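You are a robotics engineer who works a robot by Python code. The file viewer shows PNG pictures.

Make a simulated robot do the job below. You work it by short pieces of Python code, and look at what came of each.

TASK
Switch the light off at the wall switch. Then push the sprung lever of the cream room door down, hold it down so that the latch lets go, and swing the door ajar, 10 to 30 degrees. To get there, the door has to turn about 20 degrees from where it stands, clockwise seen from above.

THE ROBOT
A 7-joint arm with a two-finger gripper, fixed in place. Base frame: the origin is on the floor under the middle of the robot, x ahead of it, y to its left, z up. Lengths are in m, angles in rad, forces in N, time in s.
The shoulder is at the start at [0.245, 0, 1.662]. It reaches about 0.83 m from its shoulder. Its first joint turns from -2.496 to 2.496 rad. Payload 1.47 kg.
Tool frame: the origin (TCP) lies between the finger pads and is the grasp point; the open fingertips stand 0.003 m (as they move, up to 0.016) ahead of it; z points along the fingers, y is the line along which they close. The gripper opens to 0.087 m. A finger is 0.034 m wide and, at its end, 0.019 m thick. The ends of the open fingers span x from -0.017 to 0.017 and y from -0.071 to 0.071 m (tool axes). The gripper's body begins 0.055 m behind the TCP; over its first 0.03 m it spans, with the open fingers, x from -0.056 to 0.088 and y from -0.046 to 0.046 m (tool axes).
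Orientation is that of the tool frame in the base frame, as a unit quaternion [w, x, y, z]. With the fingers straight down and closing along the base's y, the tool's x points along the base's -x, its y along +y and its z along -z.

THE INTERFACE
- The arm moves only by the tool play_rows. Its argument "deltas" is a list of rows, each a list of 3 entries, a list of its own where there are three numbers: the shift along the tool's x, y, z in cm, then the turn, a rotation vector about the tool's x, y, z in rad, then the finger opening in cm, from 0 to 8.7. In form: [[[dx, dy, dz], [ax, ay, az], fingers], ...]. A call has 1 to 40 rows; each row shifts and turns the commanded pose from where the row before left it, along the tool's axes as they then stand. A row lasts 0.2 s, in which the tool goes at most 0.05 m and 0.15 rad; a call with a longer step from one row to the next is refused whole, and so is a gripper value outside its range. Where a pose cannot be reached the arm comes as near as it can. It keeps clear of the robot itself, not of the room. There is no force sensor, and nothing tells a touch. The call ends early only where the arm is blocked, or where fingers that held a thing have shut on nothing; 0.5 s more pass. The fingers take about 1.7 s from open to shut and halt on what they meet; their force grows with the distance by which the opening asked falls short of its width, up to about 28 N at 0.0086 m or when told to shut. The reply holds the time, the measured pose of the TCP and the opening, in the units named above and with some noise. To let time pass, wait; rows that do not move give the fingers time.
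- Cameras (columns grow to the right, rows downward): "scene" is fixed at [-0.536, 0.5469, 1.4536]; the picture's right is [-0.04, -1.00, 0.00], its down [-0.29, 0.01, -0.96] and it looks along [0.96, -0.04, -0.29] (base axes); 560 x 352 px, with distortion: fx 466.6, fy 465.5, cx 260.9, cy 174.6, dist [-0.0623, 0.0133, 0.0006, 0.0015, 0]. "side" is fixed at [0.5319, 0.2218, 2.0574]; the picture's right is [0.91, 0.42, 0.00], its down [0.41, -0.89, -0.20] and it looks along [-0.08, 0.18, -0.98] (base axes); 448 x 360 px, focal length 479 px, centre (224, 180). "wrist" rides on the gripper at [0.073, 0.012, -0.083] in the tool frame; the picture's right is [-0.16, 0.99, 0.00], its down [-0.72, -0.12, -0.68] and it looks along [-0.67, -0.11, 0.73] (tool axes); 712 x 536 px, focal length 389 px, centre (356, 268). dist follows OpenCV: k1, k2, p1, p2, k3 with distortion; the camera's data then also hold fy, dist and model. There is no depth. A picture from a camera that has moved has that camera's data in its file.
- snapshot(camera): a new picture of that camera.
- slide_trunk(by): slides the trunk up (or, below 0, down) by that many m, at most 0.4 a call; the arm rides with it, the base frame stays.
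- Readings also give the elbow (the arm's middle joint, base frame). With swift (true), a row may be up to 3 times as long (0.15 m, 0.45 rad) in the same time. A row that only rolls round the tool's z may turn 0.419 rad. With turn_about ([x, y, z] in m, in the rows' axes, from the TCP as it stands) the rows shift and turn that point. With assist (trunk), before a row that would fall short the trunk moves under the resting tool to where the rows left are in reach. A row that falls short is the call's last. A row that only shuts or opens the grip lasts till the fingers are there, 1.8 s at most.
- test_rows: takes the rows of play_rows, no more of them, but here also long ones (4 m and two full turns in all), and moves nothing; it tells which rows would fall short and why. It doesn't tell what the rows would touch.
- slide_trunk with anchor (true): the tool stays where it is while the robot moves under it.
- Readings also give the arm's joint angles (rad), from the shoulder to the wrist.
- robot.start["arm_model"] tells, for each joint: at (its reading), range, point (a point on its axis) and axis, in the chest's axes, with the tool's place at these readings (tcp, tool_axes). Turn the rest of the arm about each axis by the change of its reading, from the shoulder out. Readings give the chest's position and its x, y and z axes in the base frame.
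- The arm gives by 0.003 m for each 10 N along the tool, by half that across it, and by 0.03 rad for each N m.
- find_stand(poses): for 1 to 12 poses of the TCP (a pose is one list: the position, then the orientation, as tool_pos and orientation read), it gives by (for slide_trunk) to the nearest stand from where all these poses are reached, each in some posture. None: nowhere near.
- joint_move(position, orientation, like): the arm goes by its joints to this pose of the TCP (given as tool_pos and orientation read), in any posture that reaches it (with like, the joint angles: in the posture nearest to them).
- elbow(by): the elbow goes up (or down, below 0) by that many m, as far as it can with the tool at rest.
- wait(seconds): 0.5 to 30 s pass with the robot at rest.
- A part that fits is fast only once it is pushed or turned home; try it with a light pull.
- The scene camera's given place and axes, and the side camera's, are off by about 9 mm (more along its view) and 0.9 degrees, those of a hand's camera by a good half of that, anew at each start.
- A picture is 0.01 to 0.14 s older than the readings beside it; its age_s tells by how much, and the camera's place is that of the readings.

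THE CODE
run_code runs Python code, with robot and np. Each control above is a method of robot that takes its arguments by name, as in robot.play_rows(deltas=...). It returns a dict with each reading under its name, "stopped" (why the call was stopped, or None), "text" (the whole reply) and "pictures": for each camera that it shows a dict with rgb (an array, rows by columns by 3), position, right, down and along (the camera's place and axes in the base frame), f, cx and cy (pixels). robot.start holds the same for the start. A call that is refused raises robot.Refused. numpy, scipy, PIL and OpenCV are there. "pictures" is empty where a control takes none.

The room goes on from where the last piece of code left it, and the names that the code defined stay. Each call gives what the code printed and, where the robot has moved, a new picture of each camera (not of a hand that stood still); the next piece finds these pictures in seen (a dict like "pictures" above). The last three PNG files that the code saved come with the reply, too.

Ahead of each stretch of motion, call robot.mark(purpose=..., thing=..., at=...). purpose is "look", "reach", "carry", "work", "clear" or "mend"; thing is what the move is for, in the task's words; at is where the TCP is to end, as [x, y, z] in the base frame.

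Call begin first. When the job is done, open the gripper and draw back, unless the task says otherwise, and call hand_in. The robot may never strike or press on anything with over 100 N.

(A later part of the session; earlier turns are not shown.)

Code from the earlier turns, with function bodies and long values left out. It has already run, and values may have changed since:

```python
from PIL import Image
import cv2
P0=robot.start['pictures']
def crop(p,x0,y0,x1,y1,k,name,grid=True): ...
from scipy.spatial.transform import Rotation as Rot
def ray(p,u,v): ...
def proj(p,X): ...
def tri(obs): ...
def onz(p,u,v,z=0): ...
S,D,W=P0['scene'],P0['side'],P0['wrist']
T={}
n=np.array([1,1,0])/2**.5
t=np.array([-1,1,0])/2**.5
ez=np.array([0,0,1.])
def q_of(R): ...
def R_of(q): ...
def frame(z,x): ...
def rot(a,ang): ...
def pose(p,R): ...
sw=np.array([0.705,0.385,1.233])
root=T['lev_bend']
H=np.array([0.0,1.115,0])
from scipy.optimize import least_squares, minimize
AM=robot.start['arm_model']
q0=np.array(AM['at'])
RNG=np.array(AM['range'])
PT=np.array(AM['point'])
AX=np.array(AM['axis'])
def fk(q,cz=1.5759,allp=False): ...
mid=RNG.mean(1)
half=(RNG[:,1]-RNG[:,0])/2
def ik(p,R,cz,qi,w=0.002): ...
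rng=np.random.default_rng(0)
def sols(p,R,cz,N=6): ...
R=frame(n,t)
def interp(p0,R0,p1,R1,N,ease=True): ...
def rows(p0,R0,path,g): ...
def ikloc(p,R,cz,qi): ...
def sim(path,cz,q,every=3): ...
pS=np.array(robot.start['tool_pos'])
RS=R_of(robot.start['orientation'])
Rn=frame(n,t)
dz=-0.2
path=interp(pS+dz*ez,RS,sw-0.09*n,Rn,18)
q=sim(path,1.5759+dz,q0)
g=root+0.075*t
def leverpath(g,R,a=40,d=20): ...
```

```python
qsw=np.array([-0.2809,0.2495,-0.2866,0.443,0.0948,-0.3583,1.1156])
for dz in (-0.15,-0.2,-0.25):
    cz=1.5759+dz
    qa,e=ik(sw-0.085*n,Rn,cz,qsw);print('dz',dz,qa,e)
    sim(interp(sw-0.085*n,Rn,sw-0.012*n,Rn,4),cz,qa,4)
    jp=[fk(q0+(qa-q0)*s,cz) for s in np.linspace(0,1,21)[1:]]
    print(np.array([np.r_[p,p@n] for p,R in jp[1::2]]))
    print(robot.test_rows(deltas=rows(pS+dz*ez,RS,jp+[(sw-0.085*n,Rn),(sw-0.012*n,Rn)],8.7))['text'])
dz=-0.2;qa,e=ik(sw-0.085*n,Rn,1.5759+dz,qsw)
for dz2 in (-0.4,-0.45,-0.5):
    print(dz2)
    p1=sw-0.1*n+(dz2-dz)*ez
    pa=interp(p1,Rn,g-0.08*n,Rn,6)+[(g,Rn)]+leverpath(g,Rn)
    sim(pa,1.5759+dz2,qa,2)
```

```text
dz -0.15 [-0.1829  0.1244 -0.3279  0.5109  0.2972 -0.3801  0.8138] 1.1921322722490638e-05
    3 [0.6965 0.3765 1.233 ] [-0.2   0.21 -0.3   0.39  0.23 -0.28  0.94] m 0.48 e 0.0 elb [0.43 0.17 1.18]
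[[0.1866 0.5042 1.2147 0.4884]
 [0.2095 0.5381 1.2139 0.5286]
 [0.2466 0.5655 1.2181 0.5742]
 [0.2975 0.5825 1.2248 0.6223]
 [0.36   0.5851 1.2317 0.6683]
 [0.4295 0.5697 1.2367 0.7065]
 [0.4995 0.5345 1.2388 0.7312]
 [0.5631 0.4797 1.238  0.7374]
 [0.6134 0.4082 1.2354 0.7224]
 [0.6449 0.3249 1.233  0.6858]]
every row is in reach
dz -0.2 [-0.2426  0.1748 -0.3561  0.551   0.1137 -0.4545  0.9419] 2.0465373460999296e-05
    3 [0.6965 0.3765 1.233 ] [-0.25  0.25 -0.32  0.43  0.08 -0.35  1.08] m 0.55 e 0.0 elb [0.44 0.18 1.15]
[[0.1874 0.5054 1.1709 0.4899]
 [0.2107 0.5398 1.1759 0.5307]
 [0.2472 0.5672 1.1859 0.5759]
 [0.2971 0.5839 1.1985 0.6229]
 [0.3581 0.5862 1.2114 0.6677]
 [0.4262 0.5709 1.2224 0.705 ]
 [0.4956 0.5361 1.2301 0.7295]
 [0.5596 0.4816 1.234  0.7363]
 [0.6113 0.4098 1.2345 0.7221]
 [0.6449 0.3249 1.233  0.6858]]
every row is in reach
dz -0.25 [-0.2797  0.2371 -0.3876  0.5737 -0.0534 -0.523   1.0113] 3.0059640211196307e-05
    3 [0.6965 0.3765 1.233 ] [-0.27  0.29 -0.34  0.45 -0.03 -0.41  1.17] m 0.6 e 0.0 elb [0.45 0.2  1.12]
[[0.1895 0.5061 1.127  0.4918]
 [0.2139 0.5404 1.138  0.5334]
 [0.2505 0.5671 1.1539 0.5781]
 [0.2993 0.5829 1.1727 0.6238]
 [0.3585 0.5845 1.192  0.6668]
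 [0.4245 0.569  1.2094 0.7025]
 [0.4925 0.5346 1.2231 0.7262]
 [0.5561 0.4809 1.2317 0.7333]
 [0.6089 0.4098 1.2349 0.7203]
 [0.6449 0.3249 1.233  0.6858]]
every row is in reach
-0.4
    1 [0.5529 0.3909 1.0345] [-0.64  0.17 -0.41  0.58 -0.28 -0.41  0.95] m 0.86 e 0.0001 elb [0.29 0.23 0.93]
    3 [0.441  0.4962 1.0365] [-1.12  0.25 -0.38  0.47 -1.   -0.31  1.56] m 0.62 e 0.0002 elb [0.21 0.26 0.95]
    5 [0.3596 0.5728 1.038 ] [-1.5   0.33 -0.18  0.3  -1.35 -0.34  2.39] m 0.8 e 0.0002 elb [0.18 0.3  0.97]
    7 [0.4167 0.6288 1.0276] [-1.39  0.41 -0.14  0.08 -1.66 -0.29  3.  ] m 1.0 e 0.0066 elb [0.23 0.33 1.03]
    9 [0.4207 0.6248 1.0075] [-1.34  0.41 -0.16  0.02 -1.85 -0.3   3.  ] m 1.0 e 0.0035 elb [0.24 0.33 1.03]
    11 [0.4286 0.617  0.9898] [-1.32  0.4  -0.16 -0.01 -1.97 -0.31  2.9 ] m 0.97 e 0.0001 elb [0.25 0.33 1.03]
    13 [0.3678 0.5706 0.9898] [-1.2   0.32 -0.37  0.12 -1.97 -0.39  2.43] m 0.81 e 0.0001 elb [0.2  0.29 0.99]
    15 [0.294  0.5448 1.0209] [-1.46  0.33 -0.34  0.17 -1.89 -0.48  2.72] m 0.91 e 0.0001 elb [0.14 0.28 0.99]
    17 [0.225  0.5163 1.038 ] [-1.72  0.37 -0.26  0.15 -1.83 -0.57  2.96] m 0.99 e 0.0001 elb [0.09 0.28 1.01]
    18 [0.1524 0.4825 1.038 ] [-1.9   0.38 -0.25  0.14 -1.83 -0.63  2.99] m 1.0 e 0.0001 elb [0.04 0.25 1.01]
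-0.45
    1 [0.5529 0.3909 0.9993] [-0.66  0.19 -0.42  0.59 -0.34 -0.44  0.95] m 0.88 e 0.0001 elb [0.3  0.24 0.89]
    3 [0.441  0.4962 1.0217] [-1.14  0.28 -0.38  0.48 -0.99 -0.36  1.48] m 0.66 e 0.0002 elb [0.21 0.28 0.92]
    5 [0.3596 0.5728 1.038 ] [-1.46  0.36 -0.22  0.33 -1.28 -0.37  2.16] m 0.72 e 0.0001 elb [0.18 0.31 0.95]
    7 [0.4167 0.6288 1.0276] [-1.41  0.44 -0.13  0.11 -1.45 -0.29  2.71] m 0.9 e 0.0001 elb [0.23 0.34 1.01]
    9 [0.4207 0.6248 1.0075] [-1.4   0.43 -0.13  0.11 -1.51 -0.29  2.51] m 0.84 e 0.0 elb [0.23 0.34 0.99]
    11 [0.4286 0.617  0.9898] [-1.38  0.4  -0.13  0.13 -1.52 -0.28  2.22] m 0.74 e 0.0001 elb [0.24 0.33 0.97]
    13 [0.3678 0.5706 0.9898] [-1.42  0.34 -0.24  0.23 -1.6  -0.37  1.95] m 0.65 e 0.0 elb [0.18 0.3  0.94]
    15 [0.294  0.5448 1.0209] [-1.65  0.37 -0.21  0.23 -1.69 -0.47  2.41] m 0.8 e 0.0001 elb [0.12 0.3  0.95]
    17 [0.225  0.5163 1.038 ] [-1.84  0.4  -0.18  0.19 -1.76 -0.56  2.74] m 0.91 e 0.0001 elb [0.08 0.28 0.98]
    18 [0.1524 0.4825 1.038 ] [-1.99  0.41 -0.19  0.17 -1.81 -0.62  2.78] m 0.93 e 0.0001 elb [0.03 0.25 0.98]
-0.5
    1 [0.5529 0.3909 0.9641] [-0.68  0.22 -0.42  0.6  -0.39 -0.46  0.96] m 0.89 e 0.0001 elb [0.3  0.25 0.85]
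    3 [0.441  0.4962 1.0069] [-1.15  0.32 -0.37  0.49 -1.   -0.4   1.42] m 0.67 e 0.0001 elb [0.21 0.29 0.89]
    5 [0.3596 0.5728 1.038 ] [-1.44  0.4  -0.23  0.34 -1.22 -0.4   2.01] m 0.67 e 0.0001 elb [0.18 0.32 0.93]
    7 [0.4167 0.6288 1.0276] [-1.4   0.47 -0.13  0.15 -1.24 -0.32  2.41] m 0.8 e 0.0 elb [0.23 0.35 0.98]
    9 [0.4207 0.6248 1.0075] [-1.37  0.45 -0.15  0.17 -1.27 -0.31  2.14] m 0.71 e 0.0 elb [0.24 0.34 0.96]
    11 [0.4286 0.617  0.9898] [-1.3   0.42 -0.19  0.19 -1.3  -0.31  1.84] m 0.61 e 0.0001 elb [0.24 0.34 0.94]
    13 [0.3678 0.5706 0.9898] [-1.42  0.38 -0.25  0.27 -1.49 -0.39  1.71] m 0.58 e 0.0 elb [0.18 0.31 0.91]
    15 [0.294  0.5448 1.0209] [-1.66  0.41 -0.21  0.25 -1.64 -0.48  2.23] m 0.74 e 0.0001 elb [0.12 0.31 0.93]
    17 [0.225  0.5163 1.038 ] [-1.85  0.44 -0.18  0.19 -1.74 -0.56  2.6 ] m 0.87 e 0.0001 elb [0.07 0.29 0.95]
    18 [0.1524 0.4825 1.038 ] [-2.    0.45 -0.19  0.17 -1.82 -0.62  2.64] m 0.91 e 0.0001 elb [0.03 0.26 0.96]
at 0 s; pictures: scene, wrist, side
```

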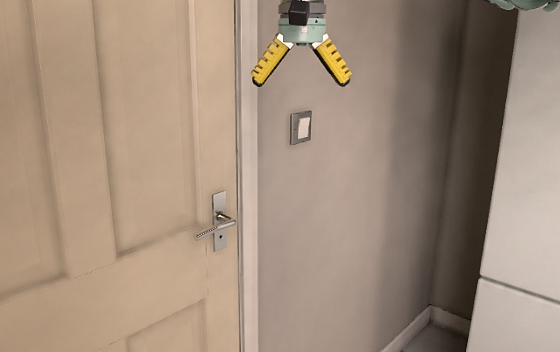

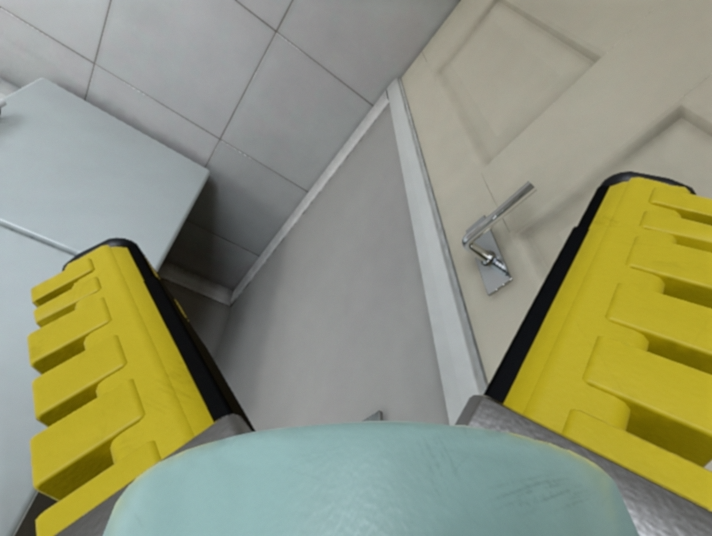

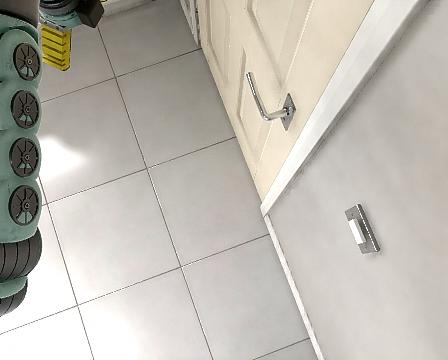

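```python
dz=-0.15;cz=1.5759+dz
pre=sw-0.10*n
qa,e=ik(pre,Rn,cz,qsw)
N=18;ss=np.linspace(0,1,N+1)[1:];ss=0.5*ss+0.5*(3*ss**2-2*ss**3)
qs0=np.clip(q0,RNG[:,0],RNG[:,1])
def jpath(c): return [qs0+(qa-qs0)*s+4*s*(1-s)*c for s in ss]
def cost(c):
    Q=jpath(c);ps=[fk(q,cz) for q in [qs0]+Q];r=[]
    for (a,Ra),(b,Rb),q in zip(ps[:-1],ps[1:],Q):
        r+=list(b-a)+list(0.15*cv2.Rodrigues(Rb@Ra.T)[0].ravel())+[2*max(0,b@n-0.672)]+list(0.3*np.maximum(0,np.abs((q-mid)/half)-0.88))
    return np.r_[r,0.02*c*np.linalg.norm(AX,axis=1)]
c=least_squares(cost,np.zeros(7)).x
jp=[fk(q,cz) for q in jpath(c)];jp[-1]=(pre,Rn)
for (p,R),q in zip(jp,jpath(c)): print(p,round(p@n,3),R[:,2].round(2),q.round(2))
rw=rows(pS+dz*ez,RS,jp,8.7)
print([(round(np.linalg.norm(r[0]),1),round(np.linalg.norm(r[1]),2)) for r in rw])
print(robot.test_rows(deltas=rows(pS+dz*ez,RS,jp+[(sw-0.012*n,Rn)],8.7))['text'])
```

```text
[0.19   0.4747 1.2023] 0.47 [-0.01  0.   -1.  ] [-1.    0.61 -0.45  0.01  0.22 -0.58  1.88]
[0.2085 0.4867 1.1881] 0.492 [-0.02  0.04 -1.  ] [-0.94  0.57 -0.47  0.04  0.12 -0.59  1.79]
[0.2299 0.498  1.1752] 0.515 [-0.05  0.09 -0.99] [-0.88  0.52 -0.48  0.09  0.02 -0.6   1.7 ]
[0.2551 0.5072 1.1645] 0.539 [-0.08  0.16 -0.98] [-0.8   0.47 -0.49  0.13 -0.08 -0.61  1.6 ]
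[0.2851 0.5122 1.1561] 0.564 [-0.12  0.24 -0.96] [-0.73  0.42 -0.51  0.18 -0.18 -0.62  1.5 ]
[0.3199 0.5118 1.1488] 0.588 [-0.14  0.33 -0.94] [-0.65  0.37 -0.51  0.23 -0.26 -0.62  1.39]
[0.3584 0.5048 1.1418] 0.61 [-0.14  0.42 -0.9 ] [-0.58  0.32 -0.52  0.27 -0.32 -0.62  1.29]
[0.3984 0.4915 1.1346] 0.629 [-0.12  0.51 -0.85] [-0.51  0.28 -0.52  0.32 -0.35 -0.62  1.2 ]
[0.438  0.4731 1.128 ] 0.644 [-0.06  0.59 -0.81] [-0.45  0.24 -0.51  0.36 -0.37 -0.61  1.11]
[0.4756 0.4513 1.1231] 0.655 [ 0.03  0.66 -0.75] [-0.39  0.2  -0.5   0.39 -0.35 -0.59  1.04]
[0.5104 0.4279 1.1219] 0.663 [ 0.14  0.71 -0.69] [-0.34  0.17 -0.49  0.42 -0.31 -0.57  0.97]
[0.5421 0.4045 1.1256] 0.669 [ 0.26  0.74 -0.62] [-0.29  0.15 -0.47  0.45 -0.25 -0.55  0.91]
[0.5699 0.3825 1.1352] 0.673 [ 0.38  0.75 -0.53] [-0.26  0.13 -0.45  0.47 -0.17 -0.52  0.87]
[0.5931 0.3628 1.1504] 0.676 [ 0.49  0.75 -0.43] [-0.23  0.12 -0.43  0.49 -0.07 -0.5   0.83]
[0.611  0.3462 1.1701] 0.677 [ 0.58  0.75 -0.32] [-0.2   0.11 -0.41  0.51  0.03 -0.47  0.81]
[0.6234 0.3326 1.1921] 0.676 [ 0.65  0.73 -0.2 ] [-0.19  0.11 -0.38  0.52  0.14 -0.44  0.79]
[0.6308 0.3221 1.2139] 0.674 [ 0.69  0.72 -0.09] [-0.17  0.1  -0.36  0.52  0.23 -0.42  0.78]
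[0.6343 0.3143 1.233 ] 0.671 [0.71 0.71 0.  ] [-0.16  0.1  -0.34  0.53  0.32 -0.4   0.77]
[(np.float64(2.7), np.float64(0.06)), (np.float64(2.6), np.float64(0.07)), (np.float64(2.7), np.float64(0.07)), (np.float64(2.9), np.float64(0.08)), (np.float64(3.2), np.float64(0.09)), (np.float64(3.6), np.float64(0.11)), (np.float64(4.0), np.float64(0.13)), (np.float64(4.3), np.float64(0.14)), (np.float64(4.4), np.float64(0.15)), (np.float64(4.4), np.float64(0.15)), (np.float64(4.2), np.float64(0.15)), (np.float64(4.0), np.float64(0.15)), (np.float64(3.7), np.float64(0.15)), (np.float64(3.4), np.float64(0.15)), (np.float64(3.1), np.float64(0.14)), (np.float64(2.9), np.float64(0.13)), (np.float64(2.5), np.float64(0.12)), (np.float64(2.1), np.float64(0.1))]
every row is in reach
at 0 s; pictures: scene, wrist, side
```

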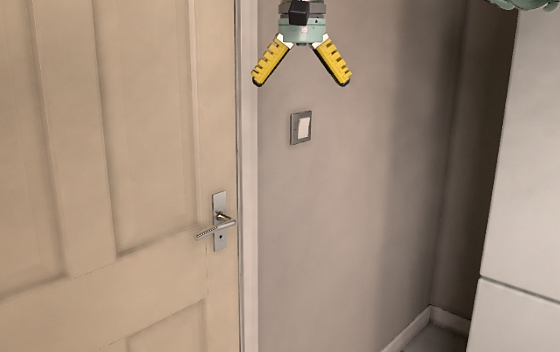

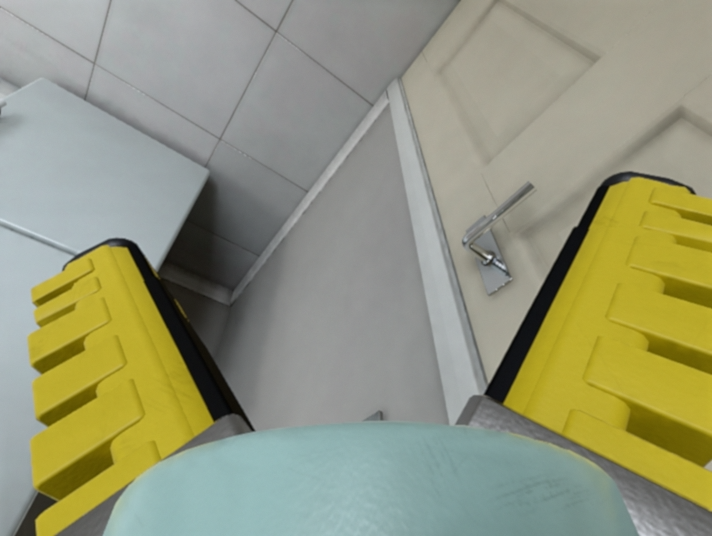

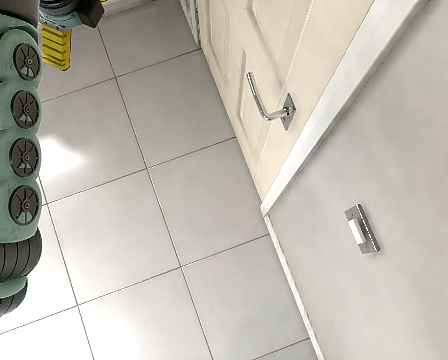

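```python
N=20;ss=np.linspace(0,1,N+1)[1:];ss=0.5*ss+0.5*(3*ss**2-2*ss**3)
jp=[fk(q,cz) for q in jpath(c)];jp[-1]=(pre,Rn)
robot.mark(purpose="reach",thing="wall switch",at=pre.tolist())
r=robot.slide_trunk(by=dz);print(r['text'])
pc=np.array(r['tool_pos']);Rc=R_of(r['orientation'])
r=robot.play_rows(deltas=rows(pc,Rc,jp,0.0));print(r['text'])
```

```text
time_s: 3.0
tool_pos: [0.1765, 0.4674, 1.224]
orientation: [-0.001, 0.001, 1.0, 0.001]
gripper_width: 0.0869
joint angles: [-1.047, 0.653, -0.445, -0.023, 0.302, -0.574, 1.944]
elbow: [0.2362, 0.3152, 1.4484]
trunk travel left (down, up): [-0.802, 0.438]
chest position: [-0.0004, 0.0009, 1.428]
chest axes: [[1.0, 0.0, 0.0], [0.0, 1.0, 0.0], [0.0, 0.0, 1.0]]
time_s: 7.9
tool_pos: [0.6341, 0.3149, 1.2334]
orientation: [0.27, 0.27, 0.655, 0.652]
gripper_width: 0.0002
joint angles: [-0.351, 0.04, -0.424, 0.496, 0.264, -0.281, 0.525]
elbow: [0.334, 0.1463, 1.1799]
joints allow a turn about the tool's z of: [2.793, -5.76]
trunk travel left (down, up): [-0.802, 0.438]
chest position: [0.0008, 0.0001, 1.4279]
chest axes: [[1.0, 0.0, 0.0001], [0.0, 1.0, -0.0001], [-0.0001, 0.0001, 1.0]]
at 8 s; pictures: scene, wrist, side
```

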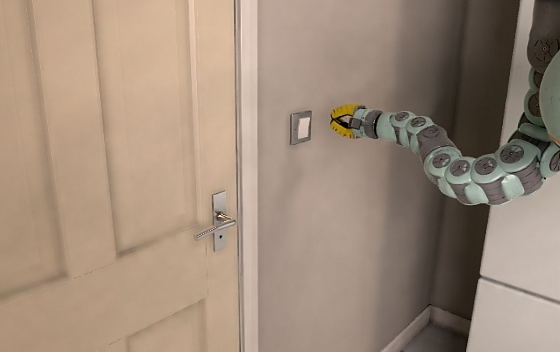

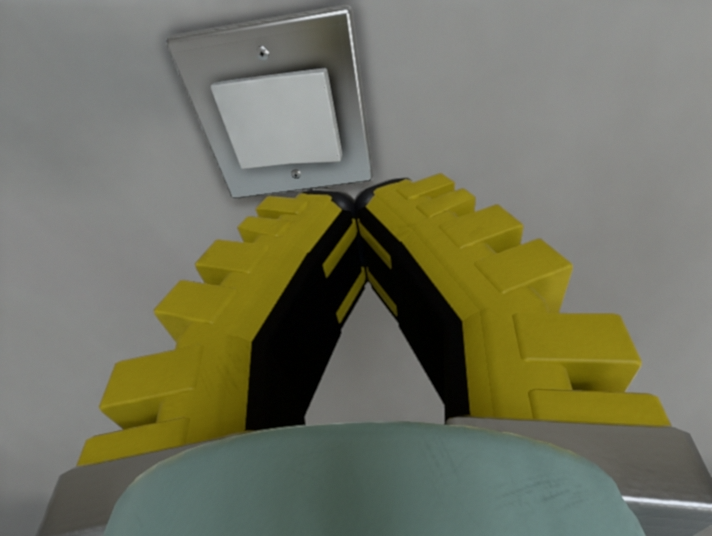

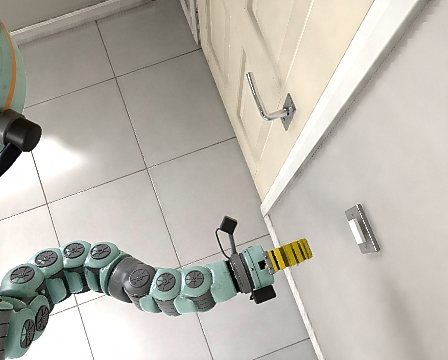

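```python
P1=dict(seen); r1=r
crop(P1['wrist'],155,0,425,235,5,'a.png')
crop(P1['scene'],280,90,390,155,12,'b.png')
crop(P1['side'],255,195,390,285,10,'c.png')
print({k:v for k,v in P1['wrist'].items() if k!='rgb'})
pc=np.array(r['tool_pos']);Rc=R_of(r['orientation'])
for cam in P1: print(cam,proj(P1[cam],pc),proj(P1[cam],pc+0.016*n),proj(P1[cam],pc+0.016*n+0.017*t),proj(P1[cam],pc+0.016*n-0.017*t))
```

```text
{'position': array([0.523 , 0.308 , 1.2444]), 'right': array([ 0.1107, -0.107 ,  0.9881]), 'down': array([ 0.0338, -0.9932, -0.1114]), 'along': array([ 0.9932,  0.0457, -0.1064]), 'f': 388.6, 'cx': 356.0, 'cy': 268.0, 'age_s': 0.028}
scene [333.6685 125.2982] [328.4971 124.5145] [324.667  125.3989] [332.2503 123.6482]
wrist [357.9024 260.9932] [357.8056 227.4814] [348.9756 180.6589] [365.1454 266.4016]
side [300.9391 252.3581] [309.6436 249.0876] [305.8822 239.6817] [313.4346 258.5672]
at 8 s; pictures: a.png, b.png, c.png
```

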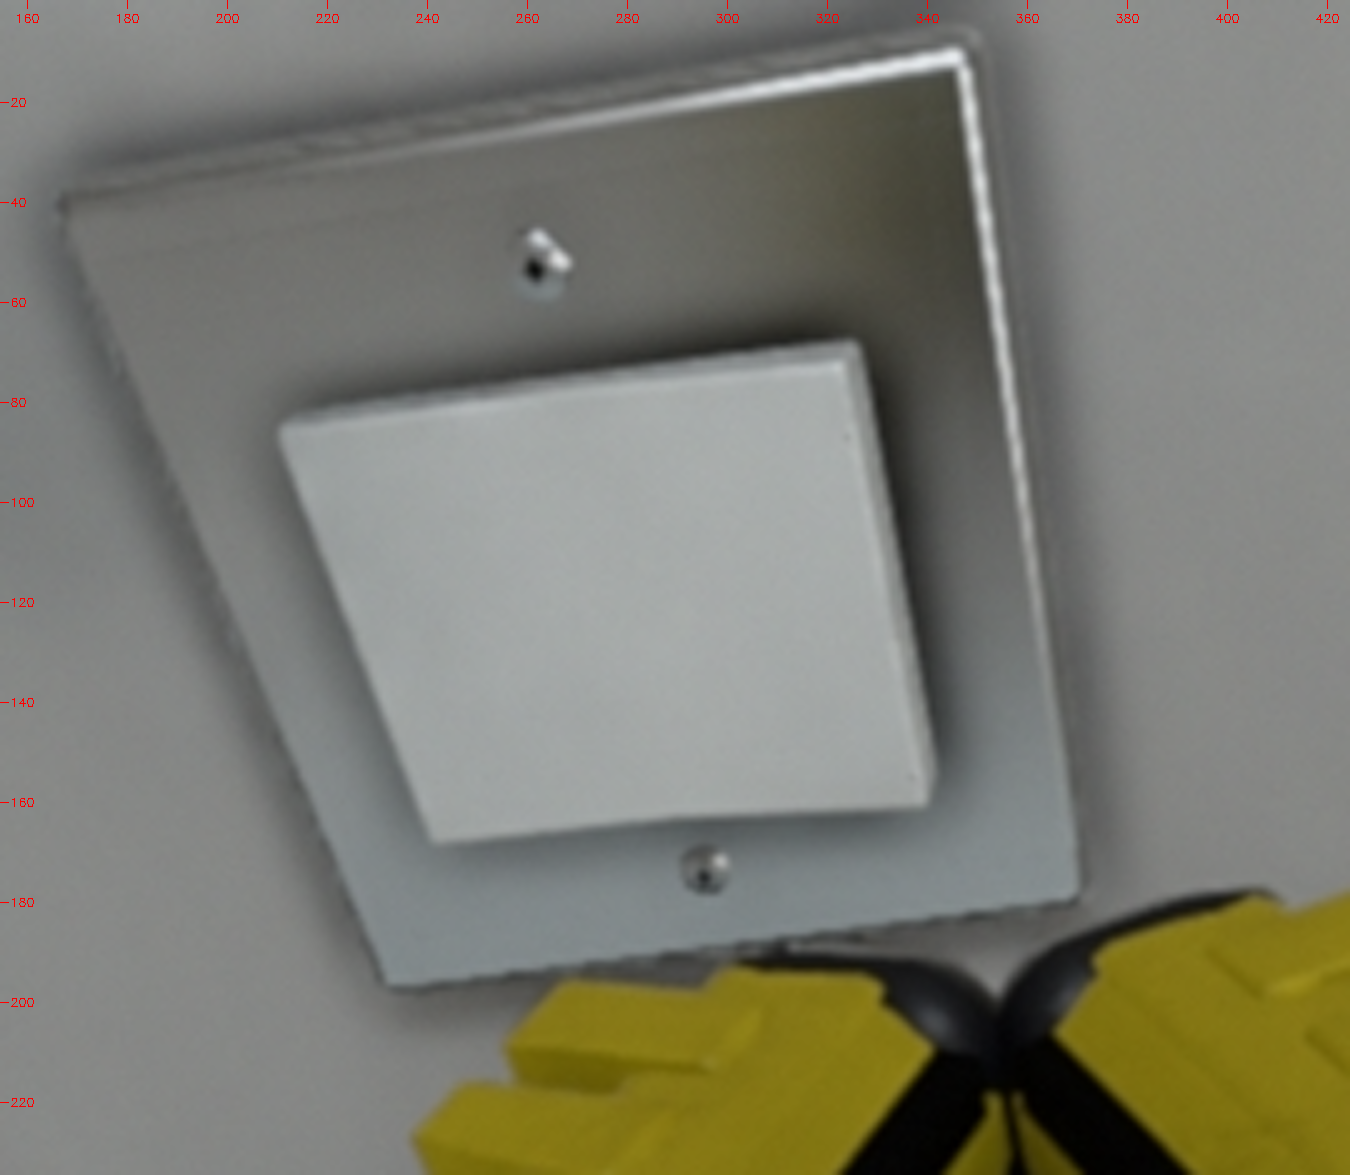

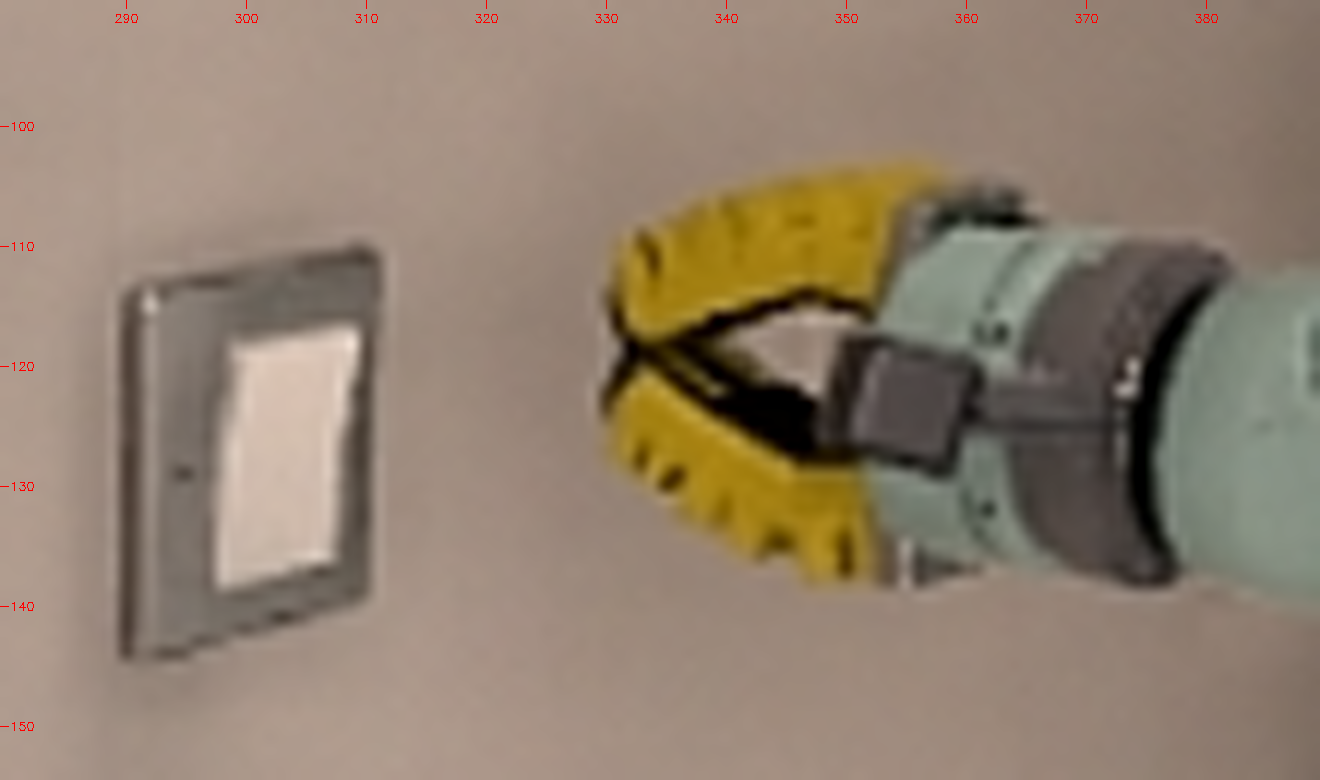

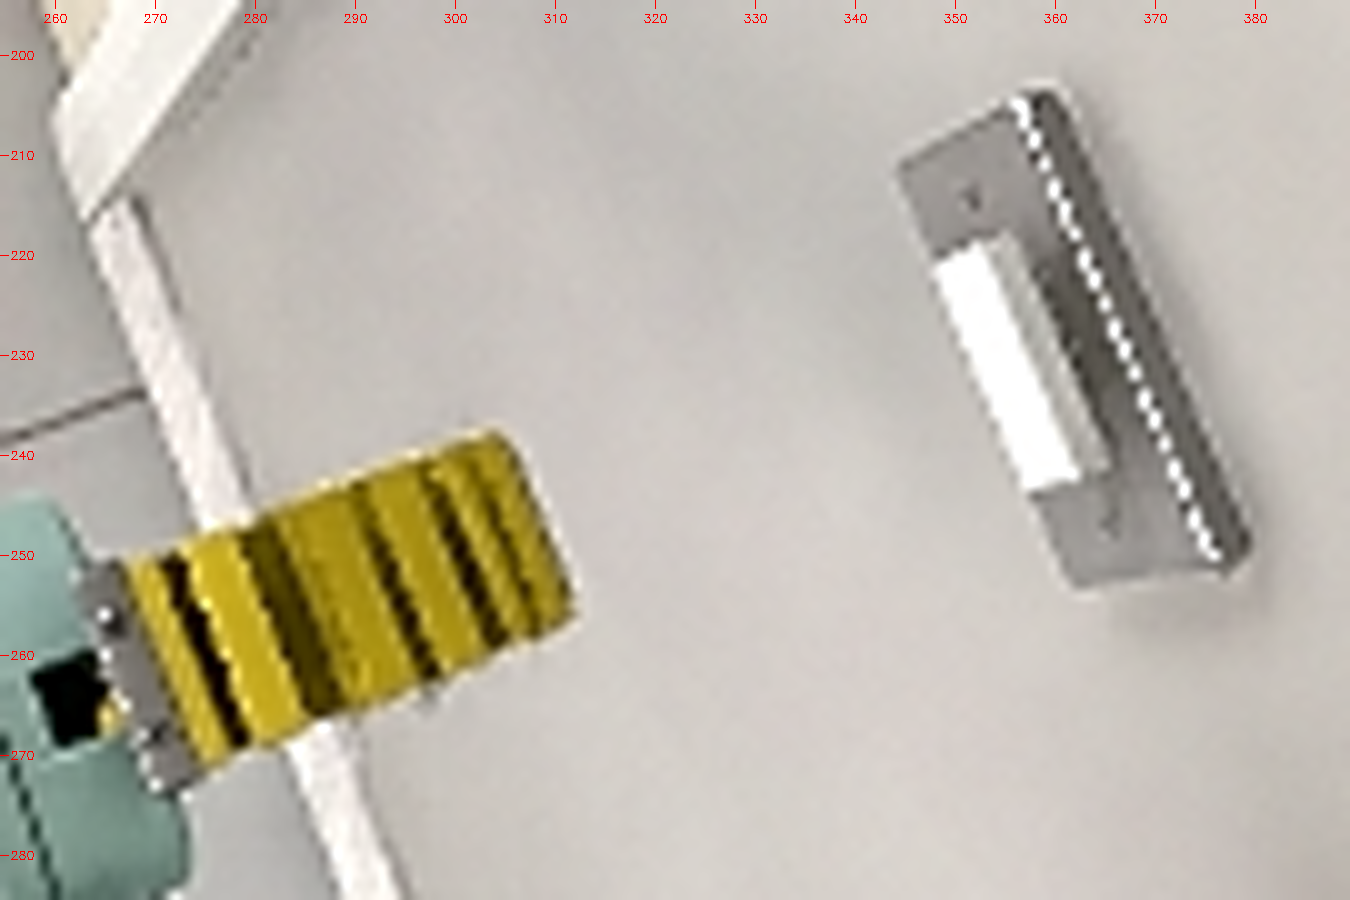

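```python
W1=P1['wrist']
TP={'w0':(pS,RS),'w1':(pc.copy(),Rc.copy())}
CAM={'S':S,'D':D,'w0':W,'w1':W1}
def adj(name,x):
    p=dict(CAM[name])
    if name=='S': dp,Rr=x[0:3],cv2.Rodrigues(x[3:6])[0]
    elif name=='D': dp,Rr=x[6:9],cv2.Rodrigues(x[9:12])[0]
    else:
        Rt=TP[name][1];dp,Rr=Rt@x[12:15],cv2.Rodrigues(Rt@x[15:18])[0]
    p['position']=p['position']+dp
    for k in('right','down','along'):p[k]=Rr@p[k]
    return p
OBS={'sw_TL':[('S',292,114),('D',356,204.5),('w1',346.5,11)],'sw_TR':[('S',311,110.7),('D',376.3,251),('w1',370,179.5)],
'sw_BL':[('S',292,144.5),('D',344,211),('w1',167,42)],'sw_BR':[('S',310,139),('D',362,253.3),('w1',232.5,197.5)],
'screwL':[('S',294.7,128.8),('D',351.6,214.2),('w1',263,52.5)],'screwR':[('D',365.3,246.7),('w1',295.7,173.5)],
'rk_TL':[('S',299.5,118.7),('D',352.5,218.5),('w1',323.5,72)],'rk_TR':[('S',309.3,116.6),('D',362.5,242),('w1',339.5,160.7)],
'rk_BL':[('S',297.7,138.7),('w1',210.3,85.5)],'rk_BR':[('S',307.6,136),('w1',241,168.3)],
'lev_tip':[('S',196,237.5),('D',249.3,72),('w0',532,185)],'lev_bend':[('S',233,222),('D',266,117),('w0',466,243)],
'pl_TL':[('S',212.8,194.3),('D',288,92.7),('w0',511.5,278)],'pl_TR':[('S',225.3,190),('D',295,109),('w0',488.3,295.3)],'pl_BL':[('S',214.5,251.3),('w0',484,215)],'pl_BR':[('S',226.3,246),('D',285.8,131),('w0',465.5,230.5)],
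'f1':[('D',180.7,266),('w0',277,32)]}
names=list(OBS)
def unpack(x): return {k:x[22+3*i:25+3*i] for i,k in enumerate(names)}
def res(x):
    C={k:adj(k,x) for k in CAM};X=unpack(x);r=[]
    r+=list(x[0:3]/.007)+list(x[3:6]/.011)+list(x[6:9]/.007)+list(x[9:12]/.011)+list(x[12:15]/.0035)+list(x[15:18]/.006)
    for k,o in OBS.items():
        for cn,u,v in o: r+=list((proj(C[cn],X[k])-[u,v])/((.5 if cn in'SD' else 1.0)*(2 if 'lev' in k else 1)))
    yaw,zj,zt,xj=x[18:22];nn=rot(ez,yaw)@n;tt=rot(ez,yaw)@t
    r+=[X['f1'][2]/.003,(zj-.005)/.004,(zt-.014)/.002,(xj-.016)/.001]
    for a in('sw','pl'):
        A,B,Cc,Dd=[X[a+'_'+s] for s in('TL','TR','BL','BR')]
        r+=[(A-B)[2]/.0005,(Cc-Dd)[2]/.0005,(A-B)@nn/.0005,(A-Cc)@nn/.0005,(A-Dd)@nn/.0005,(A-Cc)@tt/.0005,(B-Dd)@tt/.0005]
    r+=[(X['lev_tip']-X['lev_bend'])@nn/.001]
    d=onz(C['D'],116,77.3)-onz(C['D'],180.7,266);r+=[d@nn/.003]
    p,R=TP['w1'];J=p+R@[xj,0,zj]
    r+=list((proj(C['S'],J)-[332.6,118.7])/.7)+list((proj(C['w1'],J)-[354.7,210])/[1.5,4])
    r+=list((proj(C['D'],p+R@[0,.012,zt])-[308.9,247.2])/.7)
    p,R=TP['w0'];r+=list((proj(C['S'],p+R@[.012,0,.003])-[300.9,86.5])/.8)
    return np.array(r)
def solve():
    x0=np.r_[np.zeros(18),0,.005,.014,.016,np.concatenate([tri([(CAM[c],u,v) for c,u,v in OBS[k]])[0] for k in names])]
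    so=least_squares(res,x0,x_scale=0.01);x=so.x;cov=np.linalg.inv(so.jac.T@so.jac)
    print('chi2',2*so.cost,len(so.fun)-len(x));print(x[:18].reshape(3,6),x[18:22])
    for i,(k,v) in enumerate(unpack(x).items()):
        cc=cov[22+3*i:25+3*i,22+3*i:25+3*i];print(k,np.array([v@n,v@t,v[2]]),np.sqrt([n@cc@n,t@cc@t,cc[2,2]]))
    return x
xb=solve();print('tcp',pc@n,pc@t,pc[2])
```

```text
chi2 26.837321920367675 65
[[ 0.0005  0.0018  0.0025  0.0017  0.0174  0.0083]
 [ 0.0024 -0.002  -0.0074  0.0011 -0.0022  0.0075]
 [-0.0021 -0.0026  0.0038 -0.005   0.0043 -0.0087]] [0.0071 0.0056 0.0144 0.0156]
sw_TL [ 0.7915 -0.1849  1.2337] [0.0015 0.0013 0.0007]
sw_TR [ 0.7923 -0.2688  1.2337] [0.0016 0.0013 0.0007]
sw_BL [ 0.7913 -0.1849  1.1509] [0.0015 0.0013 0.0009]
sw_BR [ 0.7922 -0.2687  1.1509] [0.0016 0.0013 0.0009]
screwL [ 0.79   -0.1953  1.1931] [0.0017 0.0013 0.0008]
screwR [ 0.7906 -0.2578  1.1926] [0.0017 0.0014 0.0009]
rk_TL [ 0.7804 -0.2047  1.2201] [0.0016 0.0013 0.0007]
rk_TR [ 0.7807 -0.2484  1.2198] [0.0016 0.0013 0.0007]
rk_BL [ 0.7855 -0.2041  1.1653] [0.0026 0.0015 0.0012]
rk_BR [ 0.7848 -0.2472  1.1652] [0.0033 0.0021 0.0014]
lev_tip [0.7464 0.191  1.0193] [0.0033 0.0025 0.0033]
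lev_bend [0.747  0.0774 1.0199] [0.0028 0.0025 0.003 ]
pl_TL [0.7969 0.0953 1.0806] [0.0026 0.0021 0.0019]
pl_TR [0.7972 0.0552 1.0807] [0.0025 0.0021 0.0019]
pl_BL [0.797  0.0953 0.9315] [0.0027 0.0021 0.0026]
pl_BR [0.7972 0.0551 0.9315] [0.0025 0.0021 0.0026]
f1 [ 0.3839 -0.1194  0.0001] [0.0051 0.0048 0.003 ]
tcp 0.6710443353460336 -0.22570848455474593 1.2334
at 8 s; pictures: none, as the robot has not moved
```

```python
def NTZ(a,b,z): return a*n+b*t+z*ez
def ntz(p): p=np.array(p);return np.array([p@n,p@t,p[2]])
cmd_p,cmd_R=pre.copy(),Rn.copy()
def go(path,g,**kw):
    global cmd_p,cmd_R
    r=robot.play_rows(deltas=rows(cmd_p,cmd_R,path,g),**kw)
    cmd_p,cmd_R=path[-1]
    print(r['text']);print('ntz',ntz(r['tool_pos']),'err mm',1000*ntz(np.array(r['tool_pos'])-cmd_p),'rot err',ntz(Rot.from_matrix(R_of(r['orientation'])@cmd_R.T).as_rotvec()))
    return r
path=[(NTZ(a,-0.2264,z),Rn) for a,z in [(0.685,1.230),(0.710,1.2255),(0.735,1.2225),(0.752,1.2215),(0.762,1.2215),(0.767,1.2215),(0.770,1.2215),(0.7722,1.2215)]]
robot.mark(purpose="work",thing="wall switch",at=path[-1][0].tolist())
r=go(path,0.0)
```

```text
time_s: 10.0
tool_pos: [0.7039, 0.3865, 1.2213]
orientation: [0.269, 0.27, 0.655, 0.652]
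gripper_width: 0.0002
joint angles: [-0.168, 0.182, -0.375, 0.281, 0.387, -0.124, 0.578]
elbow: [0.4176, 0.1592, 1.1939]
joints allow a turn about the tool's z of: [3.142, -4.712]
trunk travel left (down, up): [-0.802, 0.438]
chest position: [0.0005, -0.0, 1.428]
chest axes: [[1.0, 0.0, -0.0006], [0.0, 1.0, -0.0003], [0.0006, 0.0003, 1.0]]
ntz [ 0.771  -0.2244  1.2213] err mm [-1.1708  1.9643 -0.2   ] rot err [-0.0003  0.0045  0.0031]
at 10 s; pictures: scene, wrist, side
```

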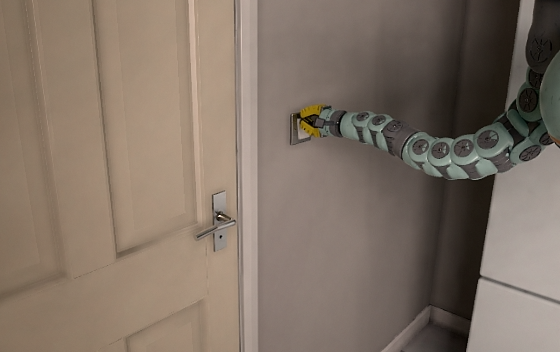

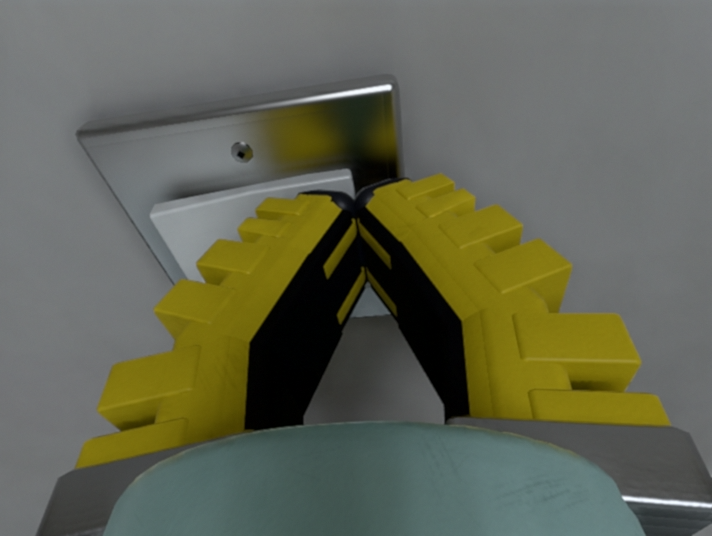

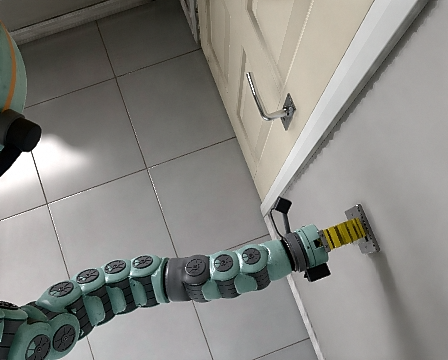

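```python
P2=dict(seen);r2=r
for cam in('scene','side'):print(cam,P1[cam]['rgb'].mean(),P2[cam]['rgb'].mean())
Dc=adj('D',xb);print('door bottom',ntz(onz(Dc,201.3,48.7,0.005)),ntz(onz(Dc,235.7,136.7,0.005)),ntz(onz(Dc,261.3,203.7,0.005)))
crop(P0['side'],170,0,230,70,14,'a.png')
root=NTZ(0.747,0.076,1.020);H=NTZ(0.795,0.80,0);g=root+0.085*t+0.010*n
for up in (0.10,0.15,0.20):
    # tool poses as seen from the present trunk height
    off=(0.2015+up)*ez
    pa=[(NTZ(0.70,-0.215,1.2215),Rn),(NTZ(0.675,-0.1,1.2215),Rn),(NTZ(0.665,0.05,1.2215),Rn),(NTZ(0.665,0.161,1.2215),Rn),(NTZ(0.665,0.161,1.2215+up),Rn),(g+off,Rn)]+[(p+off,R) for p,R in leverpath(g,Rn,45,21)]
    print(up,robot.test_rows(deltas=rows(cmd_p,cmd_R,pa,0))['text'])
    sim(pa,1.428,np.array(r['joint angles']),3)
```

```text
scene 139.8076636904762 114.79904626623376
side 181.64815641534392 133.88674148478836
door bottom [0.7907 0.7832 0.005 ] [0.7954 0.3332 0.005 ] [0.7964 0.0137 0.005 ]
0.1 would fall short: row 6, 7, 17, 18 (row 6: joint 7 at its end (1 is at the shoulder); short by 0.005 m and 0.0 rad; the last pose is in reach with the trunk moved by -0.05 m; with assist the robot looks for a place from which the rows are in reach)
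    2 [0.4349 0.5056 1.2215] [-0.39  0.05 -0.63  0.28  0.2   0.01  0.14] m 1.0 e 0.0005 elb [0.25 0.22 1.23]
    5 [0.4214 0.6491 1.3215] [-1.34  0.49  0.03  0.01  1.44  0.16  0.15] m 0.71 e 0.0119 elb [0.32 0.34 1.34]
    8 [0.428  0.6426 1.2829] [-1.34  0.46  0.04  0.01  1.34  0.16 -0.2 ] m 0.66 e 0.0123 elb [0.32 0.34 1.32]
    11 [0.4079 0.6054 1.2614] [-1.08  0.45 -0.19 -0.    1.25  0.26 -0.46] m 0.62 e 0.0002 elb [0.32 0.33 1.31]
    14 [0.2945 0.5581 1.2997] [-1.17  0.43 -0.32  0.05  1.39  0.42 -0.22] m 0.62 e 0.0 elb [0.24 0.33 1.31]
    17 [0.1486 0.4961 1.3215] [-1.72  0.45 -0.17  0.06  1.5   0.54 -0.03] m 0.8 e 0.0001 elb [0.11 0.32 1.32]
0.15 would fall short: row 18 (row 18: the arm would meet the robot's body; short by 0.019 m and 0.0 rad; another posture of the arm reaches the last pose; with assist the robot looks for a place from which the rows are in reach)
    2 [0.4349 0.5056 1.2215] [-0.39  0.05 -0.63  0.28  0.2   0.01  0.14] m 1.0 e 0.0005 elb [0.25 0.22 1.23]
    5 [0.4214 0.6491 1.3715] [-1.34  0.52  0.03 -0.    1.56  0.16  0.01] m 0.77 e 0.0088 elb [0.32 0.34 1.37]
    8 [0.428  0.6426 1.3329] [-1.34  0.5   0.04  0.    1.46  0.16 -0.34] m 0.72 e 0.0053 elb [0.32 0.34 1.35]
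    11 [0.4079 0.6054 1.3114] [-1.19  0.55 -0.12 -0.12  1.17  0.26 -0.22] m 0.82 e 0.0002 elb [0.31 0.34 1.39]
    14 [0.2945 0.5581 1.3497] [-1.24  0.58 -0.29 -0.13  1.54  0.42  0.14] m 0.88 e 0.0 elb [0.23 0.34 1.41]
    17 [0.1486 0.4961 1.3715] [-1.66  0.55 -0.22 -0.05  1.62  0.56  0.15] m 0.82 e 0.0001 elb [0.12 0.32 1.39]
0.2 would fall short: row 18 (row 18: the arm would meet the robot's body; short by 0.008 m and 0.0 rad; another posture of the arm reaches the last pose; with assist the robot looks for a place from which the rows are in reach)
    2 [0.4349 0.5056 1.2215] [-0.39  0.05 -0.63  0.28  0.2   0.01  0.14] m 1.0 e 0.0005 elb [0.25 0.22 1.23]
    5 [0.4214 0.6491 1.4215] [-1.34  0.56  0.03 -0.01  1.68  0.16 -0.13] m 0.84 e 0.0106 elb [0.32 0.34 1.4 ]
    8 [0.428  0.6426 1.3829] [-1.34  0.53  0.04 -0.01  1.58  0.16 -0.48] m 0.79 e 0.0032 elb [0.32 0.34 1.38]
    11 [0.4079 0.6054 1.3614] [-1.02  0.58 -0.25 -0.1   1.4   0.26 -0.43] m 0.88 e 0.0002 elb [0.32 0.33 1.42]
    14 [0.2945 0.5581 1.3997] [-1.12  0.57 -0.37 -0.04  1.66  0.43 -0.22] m 0.87 e 0.0 elb [0.25 0.33 1.41]
    17 [0.1486 0.4961 1.4215] [-1.67  0.56 -0.21  0.01  1.6   0.56 -0.15] m 0.84 e 0.0001 elb [0.12 0.32 1.4 ]
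at 10 s; pictures: scene, wrist, side, a.png
```

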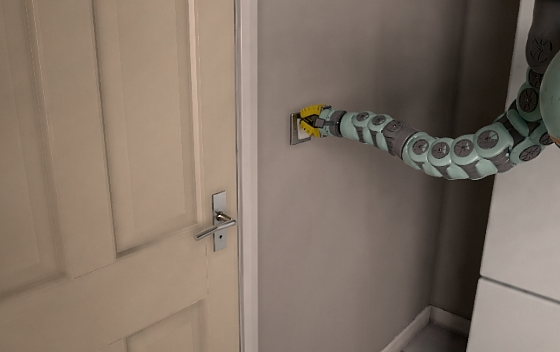

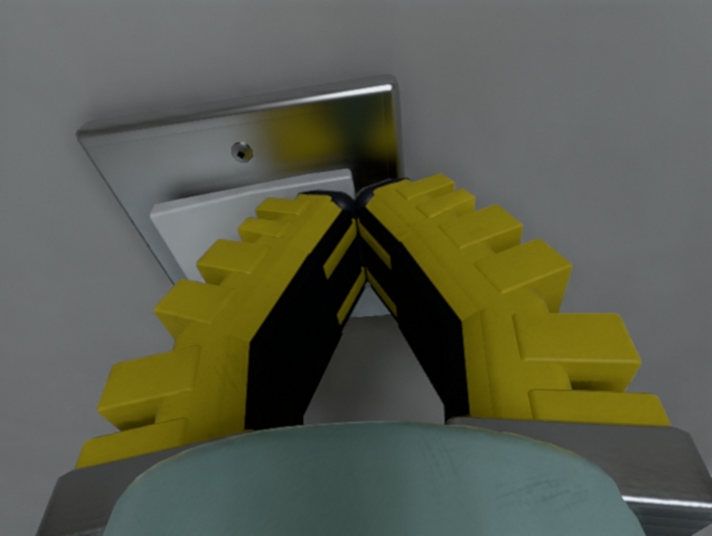

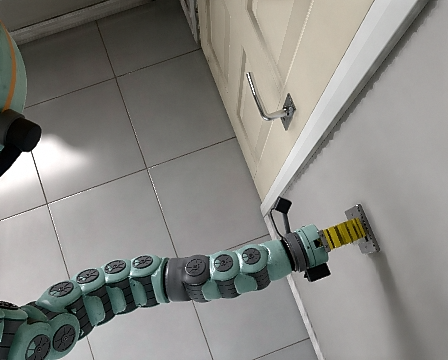

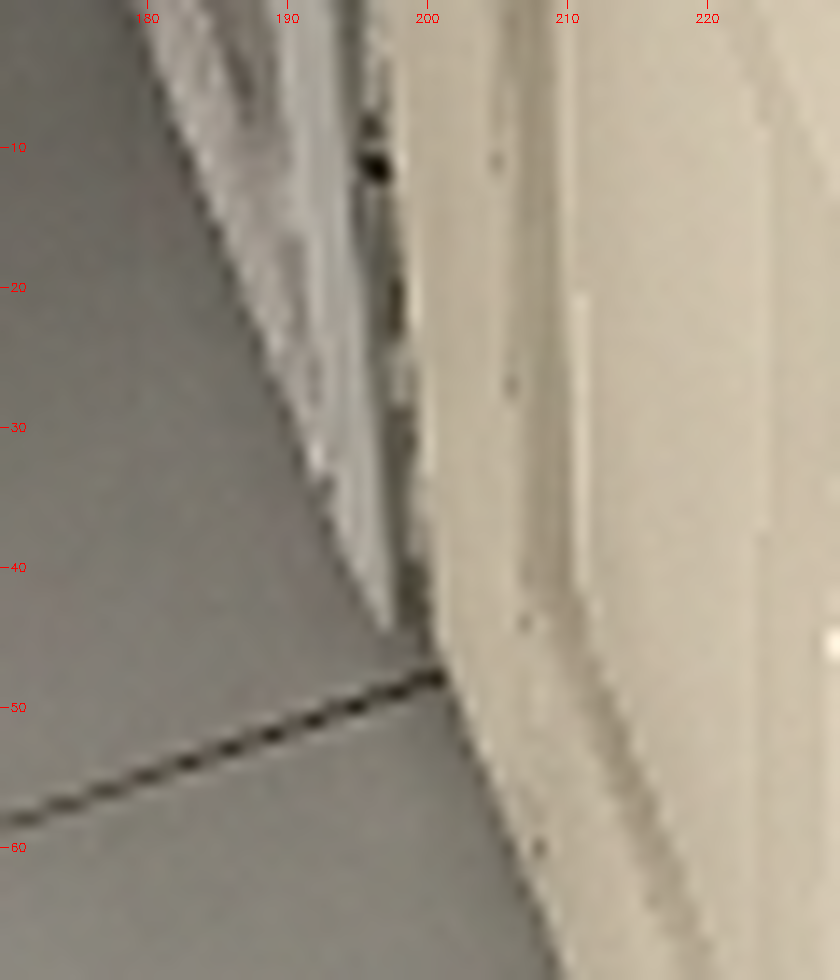

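```python
def bez(cp,N):
    from math import comb
    cp=np.array(cp);m=len(cp)-1;u=np.linspace(0,1,400)
    C=sum(comb(m,i)*(u**i*(1-u)**(m-i))[:,None]*cp[i] for i in range(m+1))
    L=np.r_[0,np.cumsum(np.linalg.norm(np.diff(C,axis=0),axis=1))]
    s=np.linspace(0,1,N+1)[1:];s=0.5*s+0.5*(3*s*s-2*s**3)
    return [np.array([np.interp(x*L[-1],L,C[:,k]) for k in range(3)]) for x in s]
end=NTZ(0.668,0.158,1.2215)
path=[(p,Rn) for p in bez([cmd_p,NTZ(0.66,-0.2264,1.2215),NTZ(0.68,-0.1,1.2215),end],12)]
rw=rows(cmd_p,cmd_R,path,0);print([round(float(np.linalg.norm(x[0])),1) for x in rw]);print(np.array([ntz(p) for p,R in path]))
tr=robot.test_rows(deltas=rw)['text'];print(tr)
if 'every row' in tr:
    robot.mark(purpose="reach",thing="lever of the cream room door",at=NTZ(0.668,0.158,1.02).tolist())
    r=go(path,[0,0]+[5.0]*10)
    sn=robot.snapshot(camera='wrist');W2=sn['pictures']['wrist'];r2b=r;print(sn.keys())
    Image.fromarray(W2['rgb']).save('a.png')
    r=robot.slide_trunk(by=-0.2015);print(r['text']);cmd_p=cmd_p-0.2015*ez
```

```text
[2.2, 3.0, 3.6, 4.0, 4.4, 4.5, 4.5, 4.4, 4.1, 3.6, 3.0, 2.2]
[[ 0.7499 -0.2244  1.2215]
 [ 0.7223 -0.2132  1.2215]
 [ 0.699  -0.1861  1.2215]
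 [ 0.6858 -0.1479  1.2215]
 [ 0.679  -0.1048  1.2215]
 [ 0.6756 -0.0598  1.2215]
 [ 0.6737 -0.0147  1.2215]
 [ 0.6724  0.0289  1.2215]
 [ 0.6713  0.0695  1.2215]
 [ 0.6701  0.1056  1.2215]
 [ 0.669   0.1356  1.2215]
 [ 0.668   0.158   1.2215]]
every row is in reach
time_s: 14.5
tool_pos: [0.3617, 0.5854, 1.2218]
orientation: [0.27, 0.269, 0.654, 0.654]
gripper_width: 0.052
joint angles: [-1.508, 0.283, -0.126, 0.199, -1.665, -0.298, 3.026]
elbow: [0.2143, 0.2751, 1.2087]
joints allow a turn about the tool's z of: [0.0, -6.283]
trunk travel left (down, up): [-0.802, 0.438]
chest position: [0.0, -0.0001, 1.4269]
chest axes: [[1.0, 0.0, 0.0], [0.0, 1.0, 0.0], [0.0, 0.0, 1.0]]
ntz [0.6697 0.1582 1.2218] err mm [1.7008 0.1798 0.3   ] rot err [-0.0013 -0.0005  0.0036]
dict_keys(['stopped', 'text', 'taken', 'pictures'])
time_s: 17.2
tool_pos: [0.3613, 0.5841, 1.0209]
orientation: [0.27, 0.269, 0.654, 0.653]
gripper_width: 0.052
joint angles: [-1.855, 0.281, 0.119, 0.199, -1.342, -0.302, 3.028]
elbow: [0.2118, 0.2743, 1.0066]
trunk travel left (down, up): [-0.6, 0.64]
chest position: [-0.0002, 0.0003, 1.228]
chest axes: [[1.0, 0.0001, 0.0002], [-0.0001, 1.0, 0.0001], [-0.0002, -0.0001, 1.0]]
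at 17 s; pictures: scene, wrist, side, a.png
```

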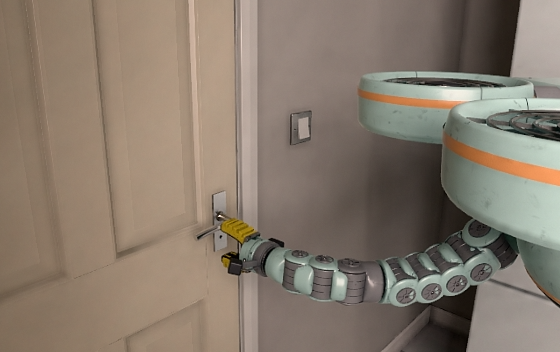

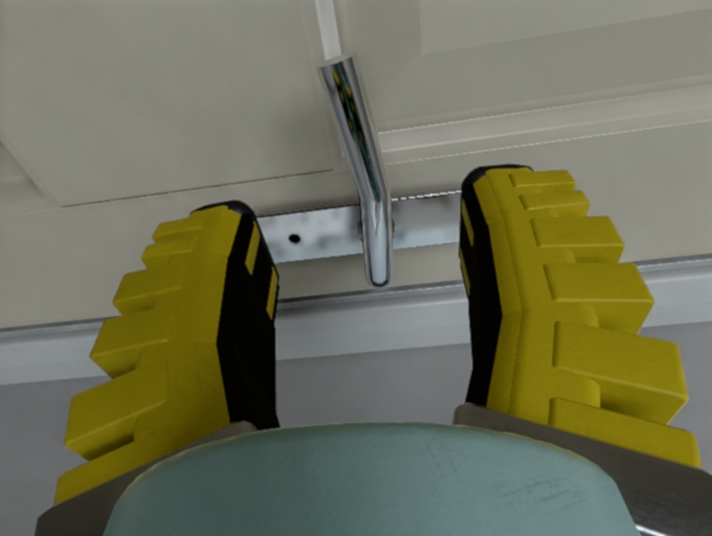

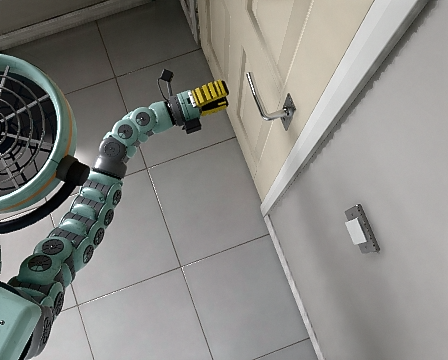

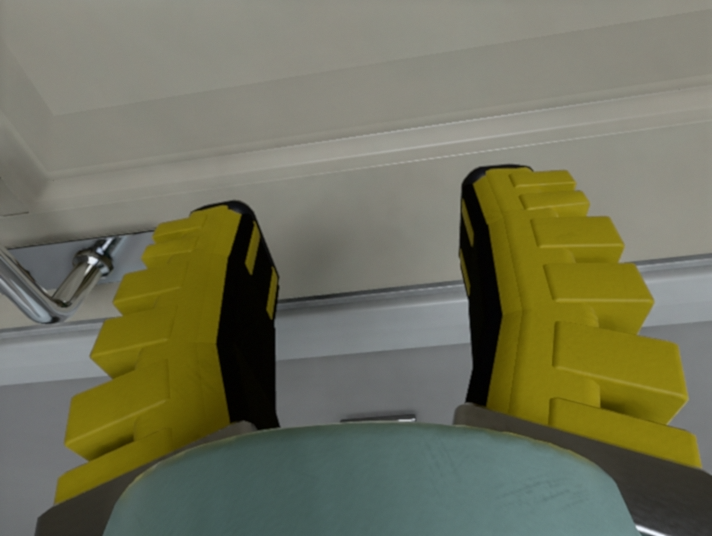

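```python
P3=dict(seen);r3=r;W3=P3['wrist']
crop(W3,250,40,470,300,5,'a.png')
crop(W2,0,215,150,340,8,'b.png')
print(W2['position'],W3['position'])
```

```text
[0.249  0.578  1.2337] [0.2502 0.5774 1.0316]
at 17 s; pictures: a.png, b.png
```

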